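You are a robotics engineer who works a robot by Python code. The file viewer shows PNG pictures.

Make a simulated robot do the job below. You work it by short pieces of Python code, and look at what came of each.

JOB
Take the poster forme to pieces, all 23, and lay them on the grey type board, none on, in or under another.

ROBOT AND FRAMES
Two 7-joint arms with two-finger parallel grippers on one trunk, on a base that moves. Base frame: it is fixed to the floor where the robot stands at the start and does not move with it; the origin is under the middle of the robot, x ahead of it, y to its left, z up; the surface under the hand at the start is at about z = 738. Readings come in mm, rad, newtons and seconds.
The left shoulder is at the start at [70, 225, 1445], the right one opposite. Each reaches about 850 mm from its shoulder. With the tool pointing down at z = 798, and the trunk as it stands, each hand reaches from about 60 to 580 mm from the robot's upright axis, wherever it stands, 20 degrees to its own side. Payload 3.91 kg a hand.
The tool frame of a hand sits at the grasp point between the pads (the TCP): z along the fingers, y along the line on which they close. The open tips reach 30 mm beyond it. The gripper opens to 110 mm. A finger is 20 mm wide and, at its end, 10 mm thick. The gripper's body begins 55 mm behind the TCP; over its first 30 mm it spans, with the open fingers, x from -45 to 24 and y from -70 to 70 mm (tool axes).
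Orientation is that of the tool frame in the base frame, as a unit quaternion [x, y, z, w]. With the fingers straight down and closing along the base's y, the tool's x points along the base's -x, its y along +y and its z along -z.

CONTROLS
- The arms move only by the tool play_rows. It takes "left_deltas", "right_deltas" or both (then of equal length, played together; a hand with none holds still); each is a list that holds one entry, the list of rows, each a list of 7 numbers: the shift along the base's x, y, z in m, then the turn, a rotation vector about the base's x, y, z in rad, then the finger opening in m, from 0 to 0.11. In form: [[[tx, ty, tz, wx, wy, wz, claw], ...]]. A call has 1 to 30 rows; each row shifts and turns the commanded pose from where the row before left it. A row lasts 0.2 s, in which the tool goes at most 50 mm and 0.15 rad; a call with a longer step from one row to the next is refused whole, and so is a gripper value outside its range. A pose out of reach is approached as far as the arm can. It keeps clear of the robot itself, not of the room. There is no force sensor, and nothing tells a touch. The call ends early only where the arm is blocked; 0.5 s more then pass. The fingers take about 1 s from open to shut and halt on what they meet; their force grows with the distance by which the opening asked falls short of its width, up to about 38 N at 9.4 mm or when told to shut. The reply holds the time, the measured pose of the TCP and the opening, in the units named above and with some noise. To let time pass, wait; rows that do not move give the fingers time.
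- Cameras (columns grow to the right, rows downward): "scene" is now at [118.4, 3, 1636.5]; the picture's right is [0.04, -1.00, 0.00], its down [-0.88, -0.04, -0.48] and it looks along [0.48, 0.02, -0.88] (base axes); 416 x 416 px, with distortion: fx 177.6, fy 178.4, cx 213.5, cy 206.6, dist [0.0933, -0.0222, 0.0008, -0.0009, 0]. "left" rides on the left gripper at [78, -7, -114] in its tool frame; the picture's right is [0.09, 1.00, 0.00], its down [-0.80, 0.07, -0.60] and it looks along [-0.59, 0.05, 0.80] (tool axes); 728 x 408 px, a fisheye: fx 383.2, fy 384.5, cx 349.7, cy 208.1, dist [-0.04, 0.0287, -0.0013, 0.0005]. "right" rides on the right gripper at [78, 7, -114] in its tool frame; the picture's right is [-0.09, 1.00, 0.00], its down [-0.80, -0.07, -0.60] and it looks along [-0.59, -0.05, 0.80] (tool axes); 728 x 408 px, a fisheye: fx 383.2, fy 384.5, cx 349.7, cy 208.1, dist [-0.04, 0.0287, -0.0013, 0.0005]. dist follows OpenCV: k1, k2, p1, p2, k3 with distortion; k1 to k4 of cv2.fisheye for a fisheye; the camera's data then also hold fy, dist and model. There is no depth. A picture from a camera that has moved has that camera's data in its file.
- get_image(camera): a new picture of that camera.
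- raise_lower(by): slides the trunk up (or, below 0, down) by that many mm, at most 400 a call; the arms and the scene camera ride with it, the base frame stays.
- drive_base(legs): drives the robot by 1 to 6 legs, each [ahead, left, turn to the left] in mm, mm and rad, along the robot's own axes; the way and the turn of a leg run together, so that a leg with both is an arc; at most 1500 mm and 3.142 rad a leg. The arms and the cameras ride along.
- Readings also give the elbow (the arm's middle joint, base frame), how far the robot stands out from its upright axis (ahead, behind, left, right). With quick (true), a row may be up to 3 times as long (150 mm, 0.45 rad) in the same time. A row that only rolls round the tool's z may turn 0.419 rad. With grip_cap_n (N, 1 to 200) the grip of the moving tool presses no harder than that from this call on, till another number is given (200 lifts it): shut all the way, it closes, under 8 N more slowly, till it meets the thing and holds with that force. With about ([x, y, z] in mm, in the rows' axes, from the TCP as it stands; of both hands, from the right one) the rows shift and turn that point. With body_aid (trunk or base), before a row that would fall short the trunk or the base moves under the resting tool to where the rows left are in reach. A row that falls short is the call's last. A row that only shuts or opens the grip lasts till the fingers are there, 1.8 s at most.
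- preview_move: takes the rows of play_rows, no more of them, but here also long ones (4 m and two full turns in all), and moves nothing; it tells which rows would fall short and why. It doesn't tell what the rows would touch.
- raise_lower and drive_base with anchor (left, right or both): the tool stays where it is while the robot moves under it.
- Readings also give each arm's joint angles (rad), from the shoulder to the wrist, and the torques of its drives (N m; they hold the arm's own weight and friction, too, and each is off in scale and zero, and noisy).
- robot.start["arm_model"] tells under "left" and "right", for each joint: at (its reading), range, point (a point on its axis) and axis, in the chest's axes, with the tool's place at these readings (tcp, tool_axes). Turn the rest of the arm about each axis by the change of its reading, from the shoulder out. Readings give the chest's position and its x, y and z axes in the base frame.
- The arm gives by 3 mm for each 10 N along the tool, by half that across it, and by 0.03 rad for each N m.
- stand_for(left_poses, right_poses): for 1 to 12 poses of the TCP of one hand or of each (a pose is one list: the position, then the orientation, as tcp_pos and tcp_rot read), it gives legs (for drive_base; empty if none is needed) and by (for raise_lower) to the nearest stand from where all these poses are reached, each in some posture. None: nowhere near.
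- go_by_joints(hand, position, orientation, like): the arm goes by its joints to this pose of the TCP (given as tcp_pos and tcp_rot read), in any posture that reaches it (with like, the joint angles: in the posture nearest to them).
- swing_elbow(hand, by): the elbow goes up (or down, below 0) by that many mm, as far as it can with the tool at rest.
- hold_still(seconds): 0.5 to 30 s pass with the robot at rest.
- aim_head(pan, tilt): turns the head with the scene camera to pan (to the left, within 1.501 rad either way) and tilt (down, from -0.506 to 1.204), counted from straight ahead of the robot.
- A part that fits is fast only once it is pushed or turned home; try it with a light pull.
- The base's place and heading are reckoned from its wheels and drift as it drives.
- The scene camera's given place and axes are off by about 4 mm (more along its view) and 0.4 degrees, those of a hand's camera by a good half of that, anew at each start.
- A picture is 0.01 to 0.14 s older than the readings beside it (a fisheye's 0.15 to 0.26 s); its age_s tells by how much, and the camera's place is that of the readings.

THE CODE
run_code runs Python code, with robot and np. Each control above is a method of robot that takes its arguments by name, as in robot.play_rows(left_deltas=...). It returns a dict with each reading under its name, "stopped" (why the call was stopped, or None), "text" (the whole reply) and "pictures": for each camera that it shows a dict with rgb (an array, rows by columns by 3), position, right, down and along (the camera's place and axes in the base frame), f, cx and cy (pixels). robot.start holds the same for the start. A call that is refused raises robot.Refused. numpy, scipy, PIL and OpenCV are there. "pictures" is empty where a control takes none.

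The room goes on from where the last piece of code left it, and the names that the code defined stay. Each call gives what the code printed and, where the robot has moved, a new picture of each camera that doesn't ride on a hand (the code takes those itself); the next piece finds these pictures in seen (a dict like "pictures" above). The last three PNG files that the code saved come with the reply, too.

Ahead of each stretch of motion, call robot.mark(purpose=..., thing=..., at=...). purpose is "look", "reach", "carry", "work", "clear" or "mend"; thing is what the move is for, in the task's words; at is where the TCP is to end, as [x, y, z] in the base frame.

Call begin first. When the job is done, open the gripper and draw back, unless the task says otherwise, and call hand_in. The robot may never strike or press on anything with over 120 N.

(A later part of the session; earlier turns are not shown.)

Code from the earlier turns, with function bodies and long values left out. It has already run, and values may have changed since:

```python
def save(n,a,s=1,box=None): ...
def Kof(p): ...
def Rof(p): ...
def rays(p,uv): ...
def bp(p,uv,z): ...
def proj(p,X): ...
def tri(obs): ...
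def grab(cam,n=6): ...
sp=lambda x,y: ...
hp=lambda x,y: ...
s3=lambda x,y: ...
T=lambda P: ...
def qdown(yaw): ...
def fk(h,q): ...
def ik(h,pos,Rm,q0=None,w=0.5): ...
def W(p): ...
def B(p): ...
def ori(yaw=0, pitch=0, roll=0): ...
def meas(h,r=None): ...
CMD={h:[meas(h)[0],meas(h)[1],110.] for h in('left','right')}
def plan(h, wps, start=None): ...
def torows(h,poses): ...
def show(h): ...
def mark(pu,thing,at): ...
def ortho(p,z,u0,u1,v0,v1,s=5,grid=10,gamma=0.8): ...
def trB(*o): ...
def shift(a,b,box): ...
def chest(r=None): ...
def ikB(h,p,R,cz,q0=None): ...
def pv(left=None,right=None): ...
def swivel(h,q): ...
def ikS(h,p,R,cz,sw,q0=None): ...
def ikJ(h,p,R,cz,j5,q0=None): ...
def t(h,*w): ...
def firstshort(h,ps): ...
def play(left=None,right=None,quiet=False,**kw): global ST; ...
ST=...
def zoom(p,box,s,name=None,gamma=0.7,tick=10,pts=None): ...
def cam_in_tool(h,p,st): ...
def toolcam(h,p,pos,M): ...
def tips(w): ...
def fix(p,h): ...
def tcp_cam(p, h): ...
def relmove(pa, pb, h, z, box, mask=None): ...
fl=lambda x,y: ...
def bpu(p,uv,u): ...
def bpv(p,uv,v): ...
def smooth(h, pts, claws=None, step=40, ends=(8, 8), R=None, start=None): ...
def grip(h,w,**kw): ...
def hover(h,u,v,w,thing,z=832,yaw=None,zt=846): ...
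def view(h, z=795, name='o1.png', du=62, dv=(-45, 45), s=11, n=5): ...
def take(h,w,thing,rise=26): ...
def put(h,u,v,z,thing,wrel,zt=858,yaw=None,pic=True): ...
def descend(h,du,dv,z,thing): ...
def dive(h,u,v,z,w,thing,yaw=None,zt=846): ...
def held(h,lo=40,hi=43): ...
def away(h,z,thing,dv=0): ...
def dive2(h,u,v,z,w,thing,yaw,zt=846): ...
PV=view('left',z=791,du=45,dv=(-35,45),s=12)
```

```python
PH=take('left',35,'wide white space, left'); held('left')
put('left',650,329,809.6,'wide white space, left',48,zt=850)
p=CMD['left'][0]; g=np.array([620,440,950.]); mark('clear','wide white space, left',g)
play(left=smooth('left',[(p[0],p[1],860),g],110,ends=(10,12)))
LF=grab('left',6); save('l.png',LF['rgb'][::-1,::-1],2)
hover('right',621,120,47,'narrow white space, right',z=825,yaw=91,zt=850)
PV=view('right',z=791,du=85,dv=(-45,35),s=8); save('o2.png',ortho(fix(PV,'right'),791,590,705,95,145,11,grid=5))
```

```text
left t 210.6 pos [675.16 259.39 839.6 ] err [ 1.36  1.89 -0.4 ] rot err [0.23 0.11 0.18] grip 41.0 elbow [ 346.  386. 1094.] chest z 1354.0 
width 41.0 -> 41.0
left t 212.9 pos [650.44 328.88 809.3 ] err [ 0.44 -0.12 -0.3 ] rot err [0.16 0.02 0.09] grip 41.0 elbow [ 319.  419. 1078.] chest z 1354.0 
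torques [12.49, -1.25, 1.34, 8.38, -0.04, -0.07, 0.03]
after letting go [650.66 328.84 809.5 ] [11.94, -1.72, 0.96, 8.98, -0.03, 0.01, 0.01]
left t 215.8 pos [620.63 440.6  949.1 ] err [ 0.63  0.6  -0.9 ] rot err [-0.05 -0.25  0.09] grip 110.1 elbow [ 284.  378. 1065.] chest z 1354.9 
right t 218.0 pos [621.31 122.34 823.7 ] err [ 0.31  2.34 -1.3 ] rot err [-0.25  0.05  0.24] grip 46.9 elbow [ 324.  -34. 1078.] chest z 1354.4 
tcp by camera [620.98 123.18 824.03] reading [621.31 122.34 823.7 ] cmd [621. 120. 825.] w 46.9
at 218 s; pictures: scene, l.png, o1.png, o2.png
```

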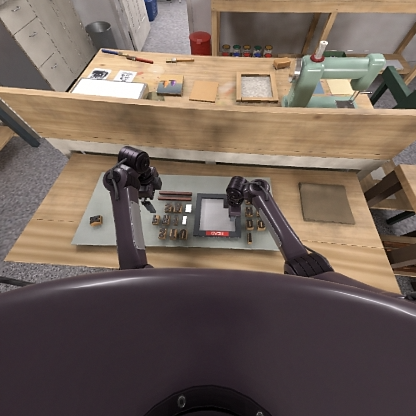

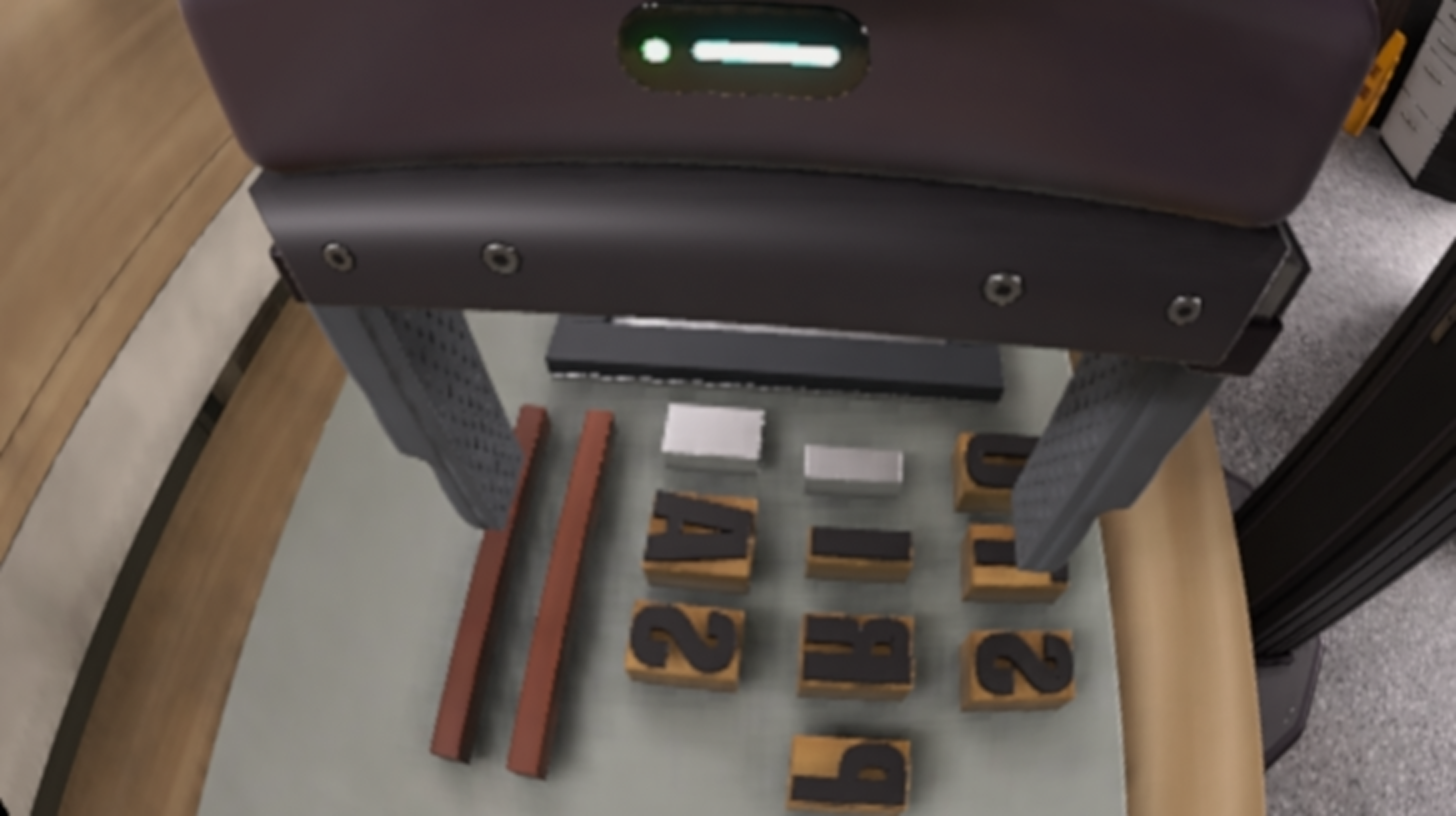

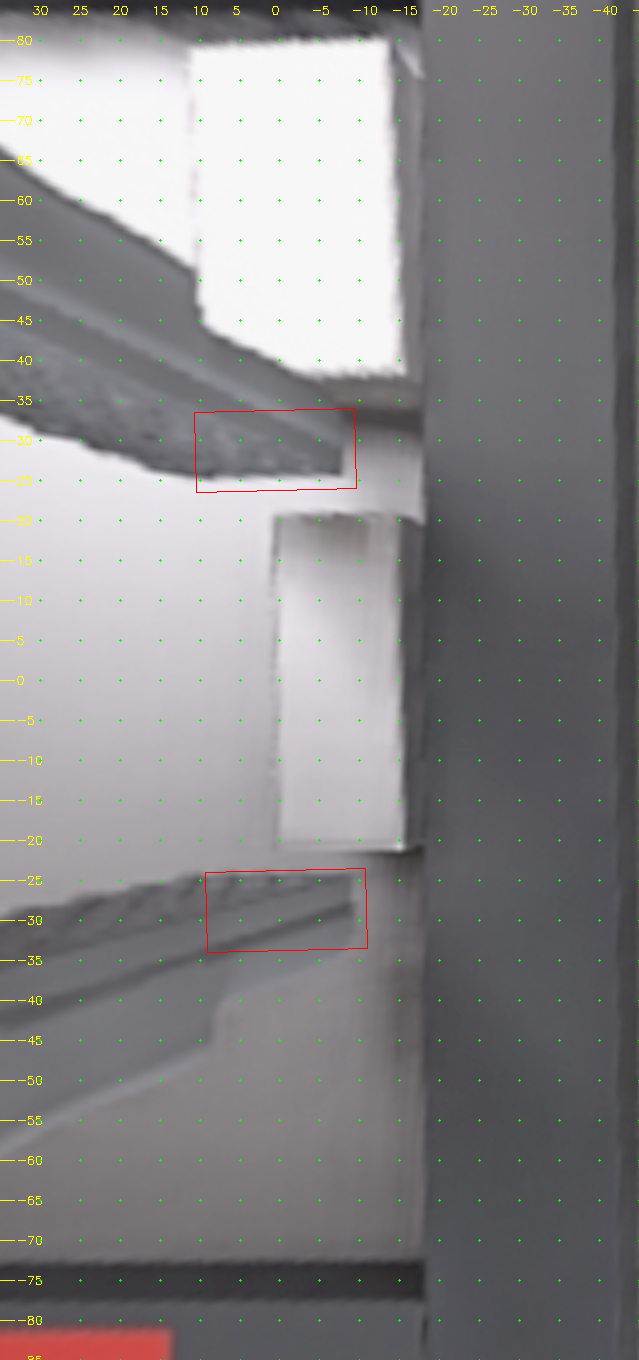

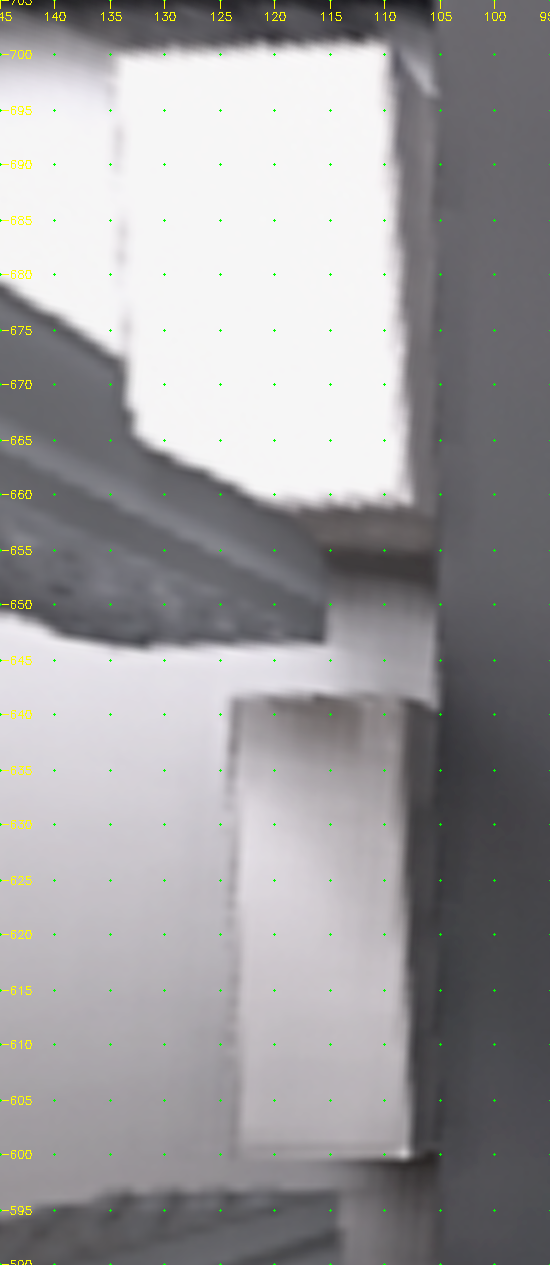

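```python
CMD_=CMD['right']; p=CMD_[0]; g=np.array([p[0]-0.2,p[1]-2.5,814.5]); mark('reach','narrow white space, right',g)
play(right=plan('right',[((g[0],g[1],823),ori(89.5),None,4),(g+[0,0,2],None,None,3.5),(g,None,None,2)])); print(ST['right_joint torques'])
assert meas('right')[0][2]<817
PH=take('right',35,'narrow white space, right'); held('right')
put('right',515,7,810.2,'narrow white space, right',48,zt=850)
hover('right',680,120,48,'wide white space, right',z=824,yaw=92)
PV=view('right',z=791,du=50,dv=(-45,35),s=12)
```

```text
right t 219.1 pos [621.1  118.17 813.2 ] err [ 0.3   0.67 -1.3 ] rot err [-0.16 -0.02  0.27] grip 46.9 elbow [ 324.  -37. 1080.] chest z 1354.4 
[19.48, -2.28, 0.74, 7.17, -0.03, 0.05, -0.05]
right t 221.3 pos [620.35 119.94 838.6 ] err [-0.45  2.44 -1.9 ] rot err [-0.16 -0.02  0.27] grip 41.1 elbow [ 317.  -28. 1076.] chest z 1354.4 
width 41.1 -> 41.1
right t 224.0 pos [514.63   7.24 809.1 ] err [-0.37  0.24 -1.1 ] rot err [-0.16 -0.02  0.25] grip 41.1 elbow [ 203.  -84. 1058.] chest z 1355.3 
torques [10.32, 1.98, 0.73, 7.36, 0.04, 0.06, 0.02]
after letting go [514.56   7.12 809.5 ] [10.5, 1.24, 0.78, 7.25, -0.09, -0.02, 0.01]
right t 227.8 pos [680.31 119.94 820.2 ] err [ 0.31 -0.06 -3.8 ] rot err [-0.25  0.05  0.13] grip 47.9 elbow [ 380.  -24. 1113.] chest z 1355.2 
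tcp by camera [681.17 121.73 821.77] reading [680.31 119.94 820.2 ] cmd [680. 120. 824.] w 47.9
at 228 s; pictures: scene, r.png, put.png, o1.png
```

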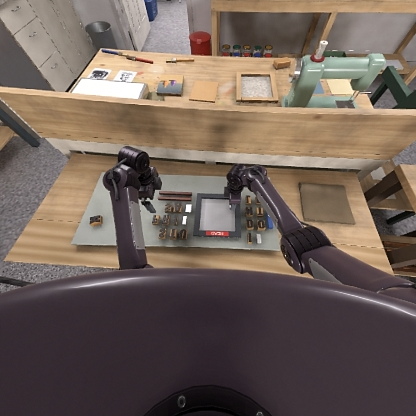

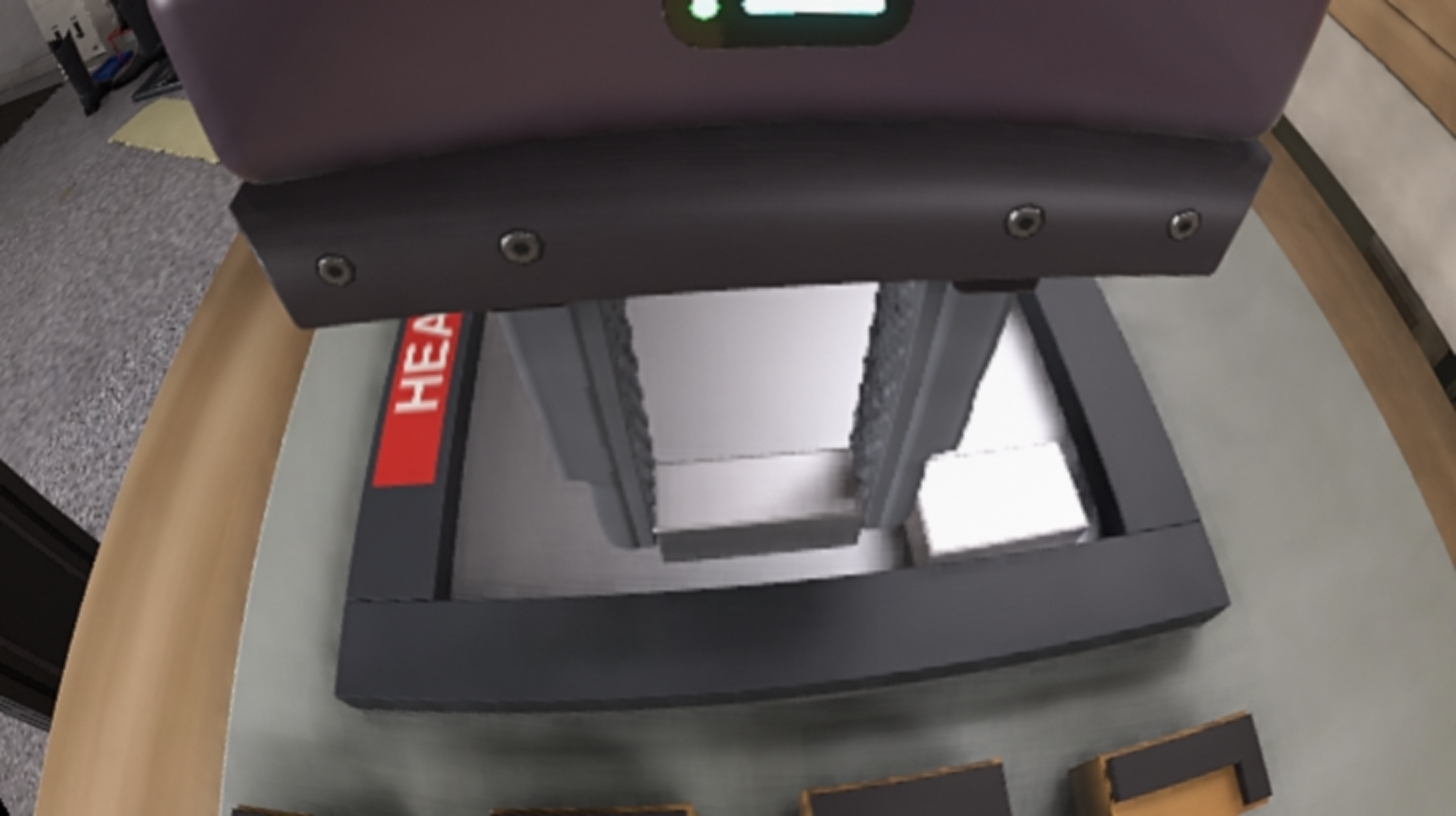

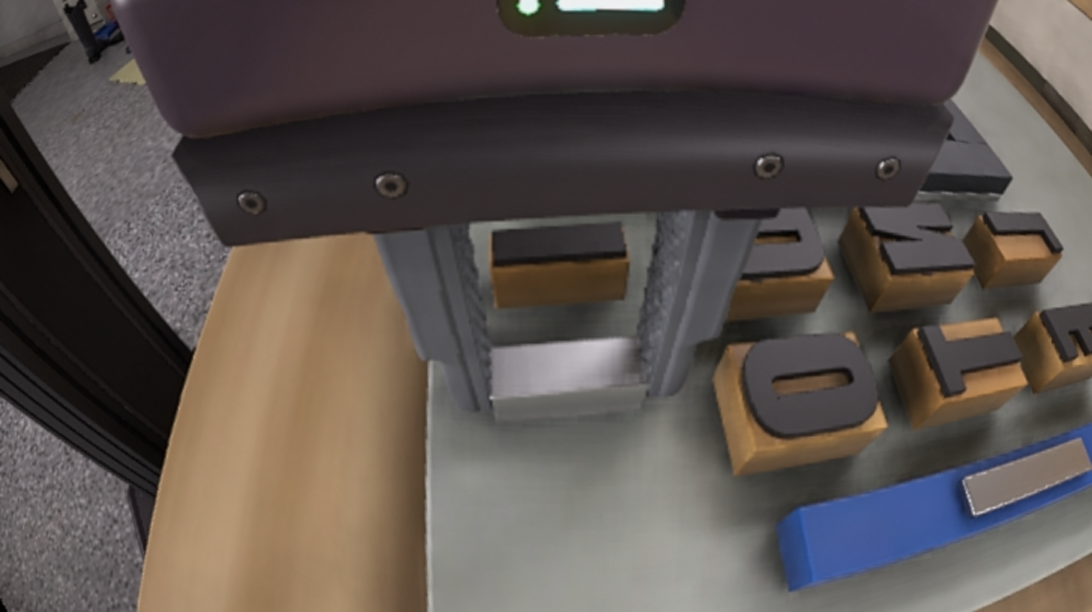

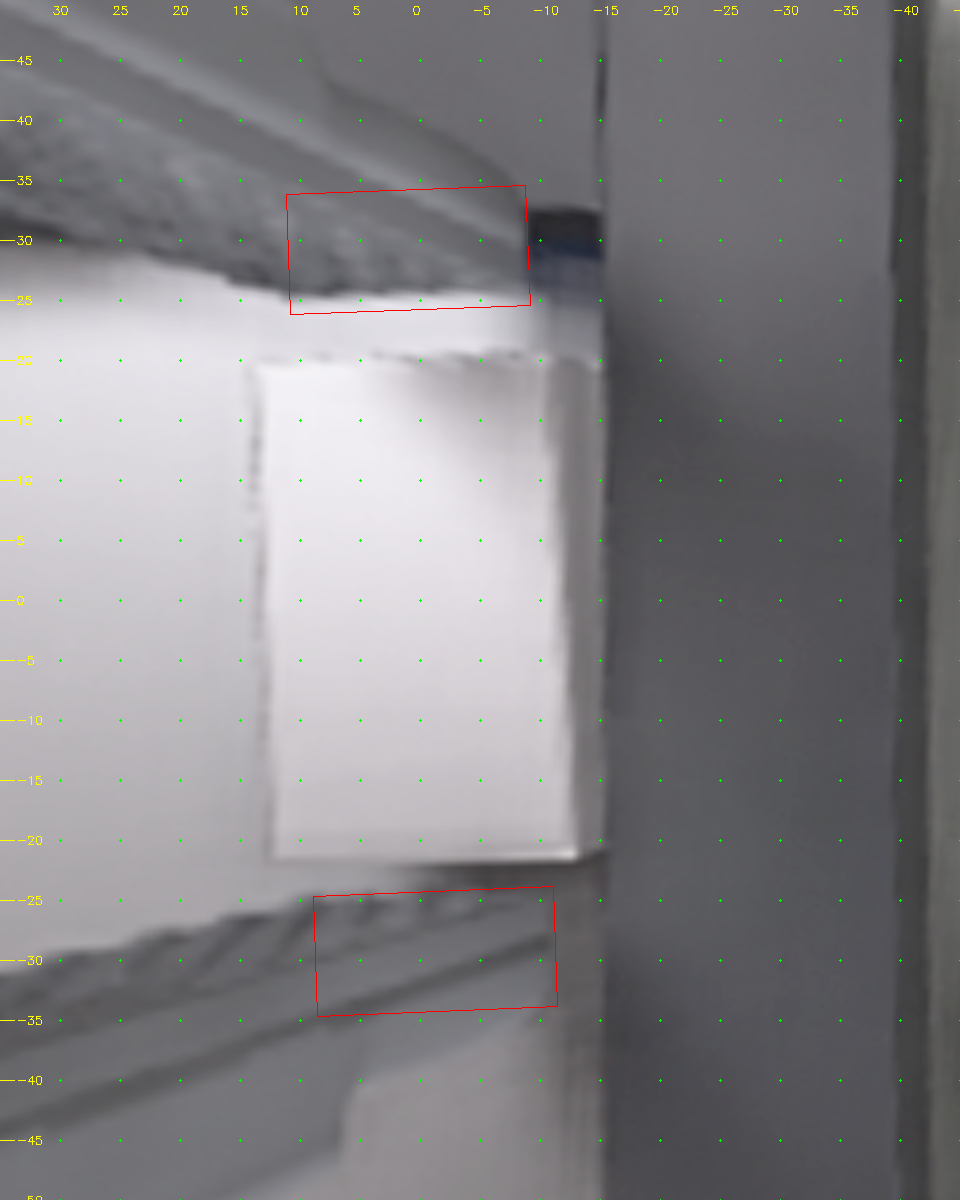

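```python
p=CMD['right'][0]; g=np.array([p[0]-2.3,p[1]+1,817.5]); mark('reach','wide white space, right',g); t0=np.array(ST['right_joint torques'])
play(right=plan('right',[((g[0],g[1],823),None,None,4),(g,None,None,2)])); dt=np.array(ST['right_joint torques'])-t0; print(dt)
PV=view('right',z=791,du=50,dv=(-45,35),s=12)
assert dt[0]+dt[3]>-5 and meas('right')[0][2]<818.5
PH=take('right',34,'wide white space, right',rise=24); held('right')
```

```text
right t 228.9 pos [678.2  121.79 814.8 ] err [ 0.5   0.79 -2.7 ] rot err [-0.25  0.05  0.13] grip 47.9 elbow [ 380.  -25. 1112.] chest z 1355.2 
[ 1.05 -0.99 -0.11  0.    0.    0.03  0.  ]
tcp by camera [678.09 121.63 816.06] reading [678.2  121.79 814.8 ] cmd [677.7 121.  817.5] w 47.9
right t 231.7 pos [677.42 120.77 840.  ] err [-0.28 -0.23 -1.5 ] rot err [-0.21  0.3   0.13] grip 41.1 elbow [ 374.  -22. 1106.] chest z 1355.2 
width 41.1 -> 41.1
at 232 s; pictures: scene, o1.png, r.png
```

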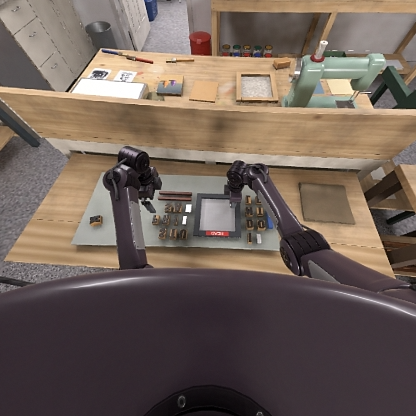

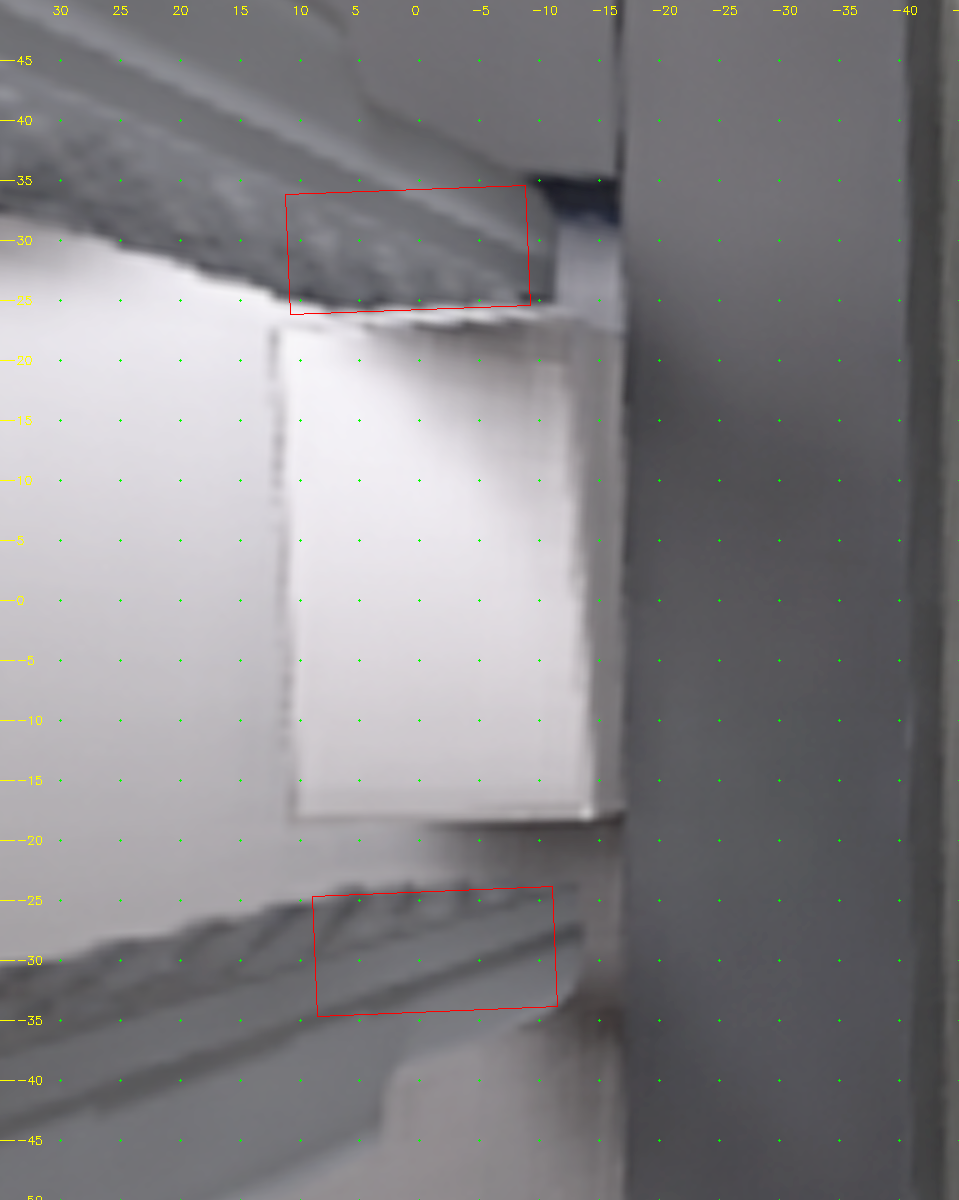

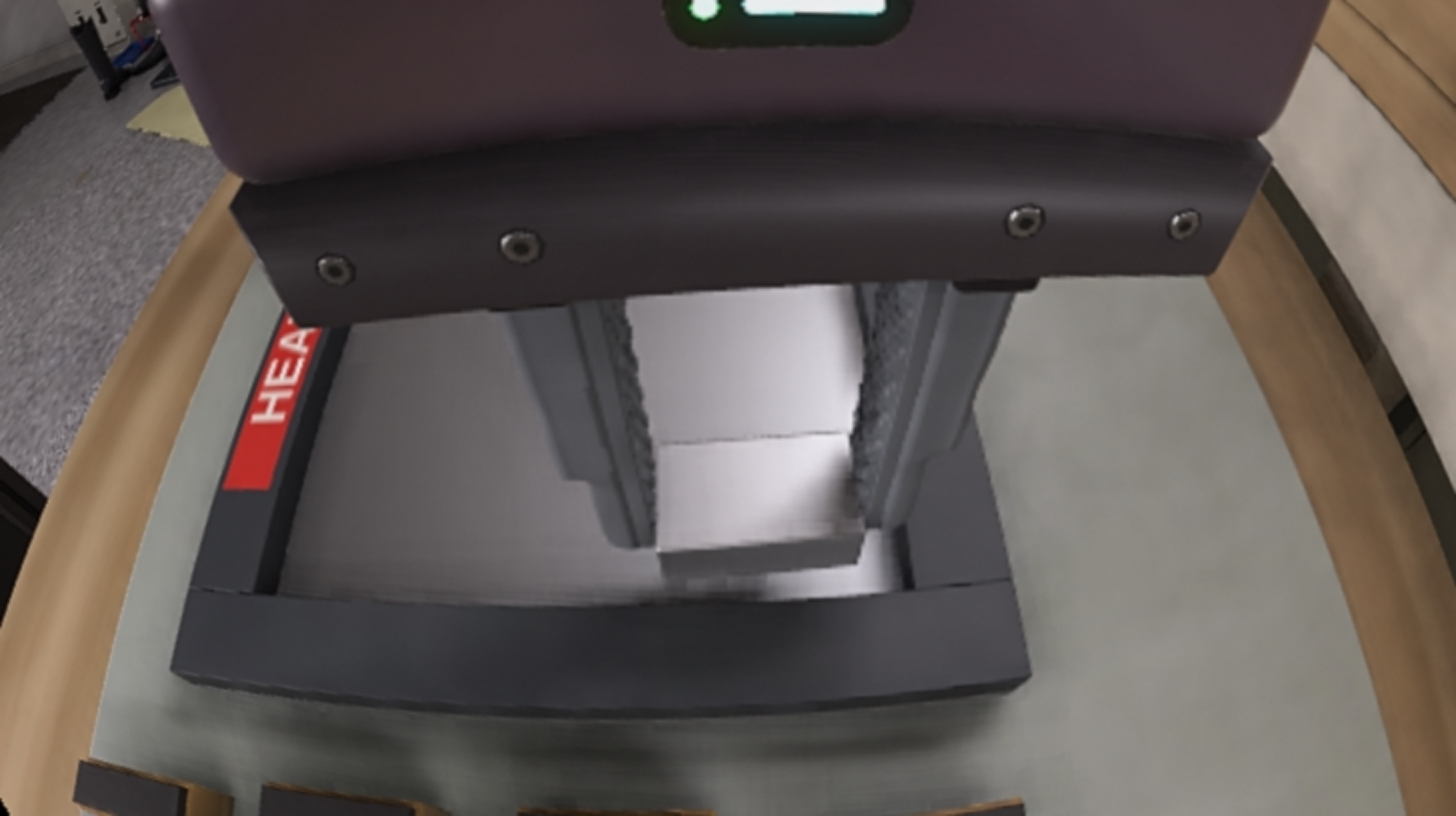

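```python
put('right',515,-40,812.6,'wide white space, right',48,zt=854,pic=False)
p=CMD['right'][0]; g=np.array([600,-40,965.]); mark('clear','wide white space, right',g)
play(right=smooth('right',[(p[0],p[1],865),g],110,ends=(10,12)))
RF=grab('right',6); SF=grab('scene',10); LF=grab('left',6)
save('r.png',RF['rgb'][::-1,::-1],2); save('s.png',SF['rgb'],6,(60,140,300,265))
save('o1.png',np.hstack([ortho(fix(LF,'left'),785,460,770,270,510,2.8,grid=0),ortho(fix(RF,'right'),785,460,770,-100,140,2.8,grid=0)]))
```

```text
right t 235.4 pos [514.57 -39.96 811.7 ] err [-0.43  0.04 -0.9 ] rot err [0.07 0.09 0.41] grip 41.1 elbow [ 193.  -80. 1058.] chest z 1355.5 
torques [10.57, 2.55, 0.66, 6.92, -0.04, -0.08, 0.03]
after letting go [515.44 -39.33 809.9 ] [9.69, 3.2, 0.82, 7.04, -0.08, 0.0, -0.03]
right t 239.3 pos [600.86 -38.59 964.3 ] err [ 0.86  1.41 -0.7 ] rot err [ 0.12  0.34 -0.07] grip 110.1 elbow [ 254.  -16. 1058.] chest z 1356.7
at 239 s; pictures: scene, r.png, s.png, o1.png
```

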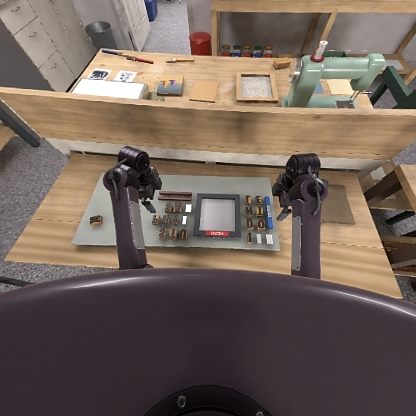

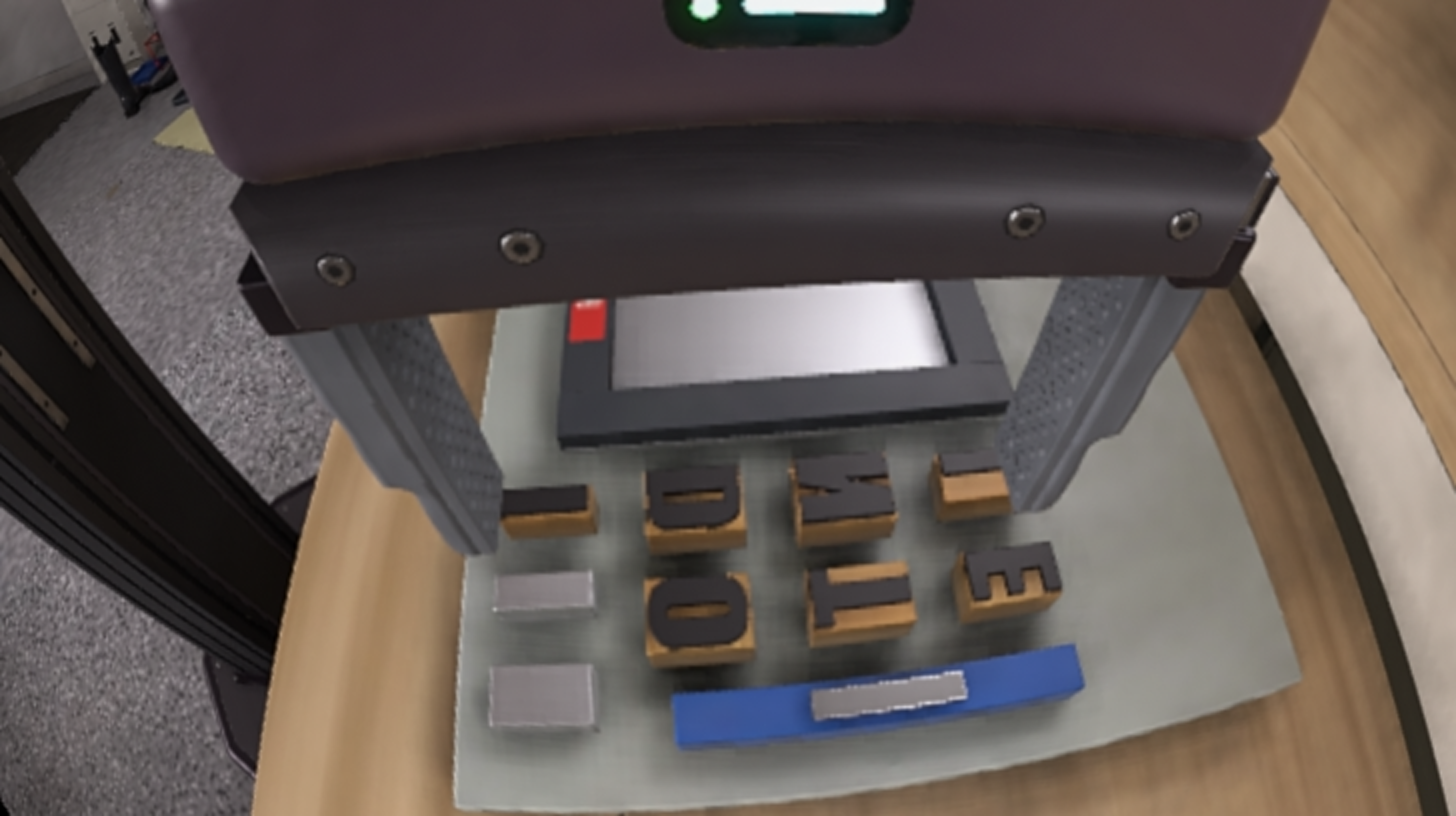

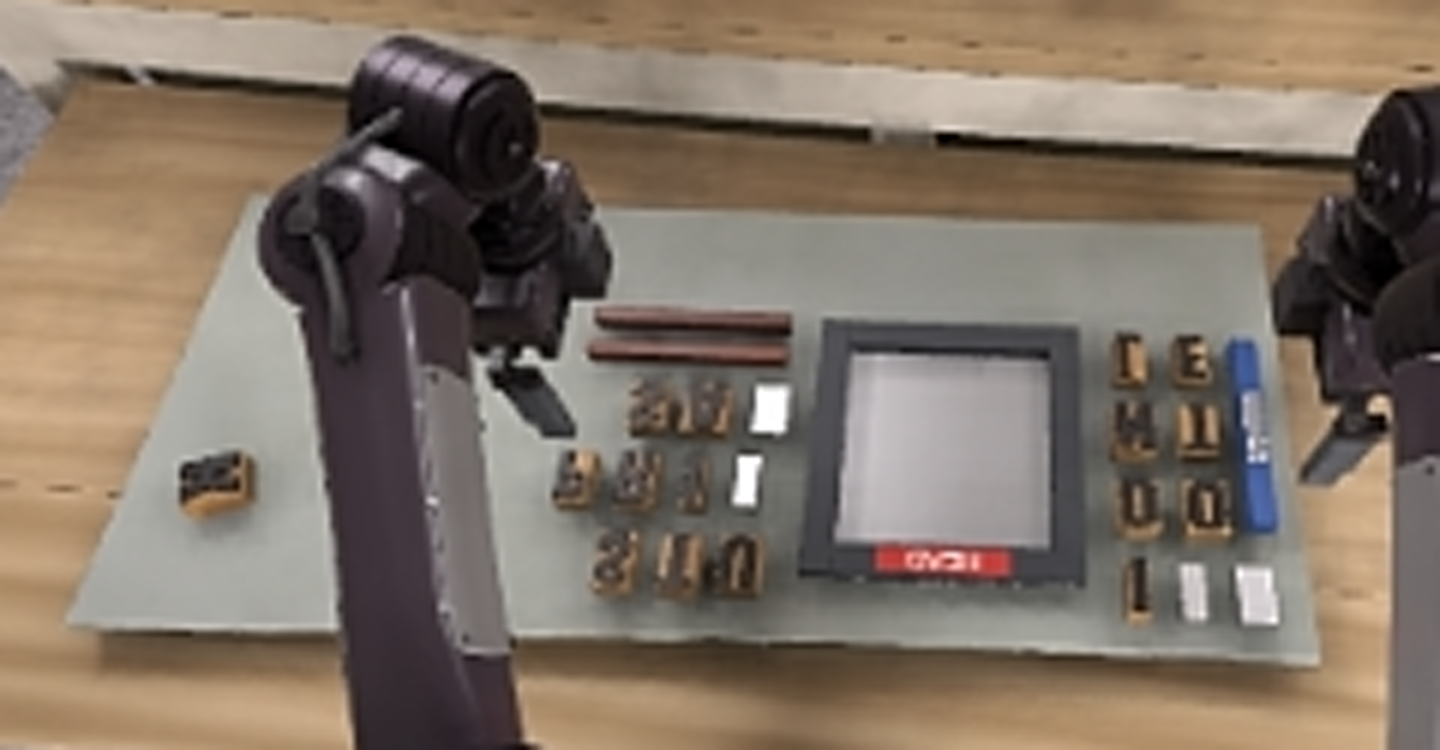

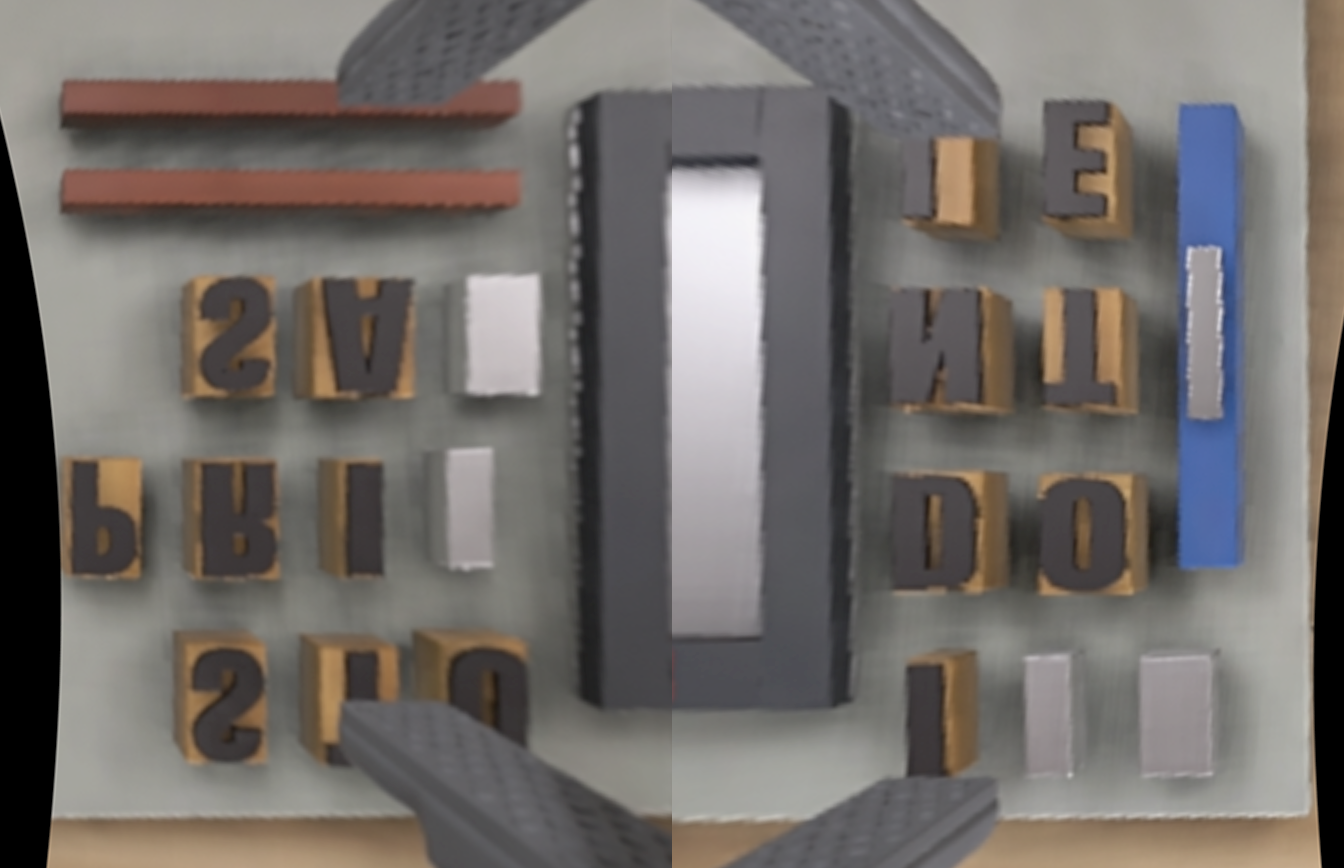

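Request:
hand_in()

```text
Handed in.
```

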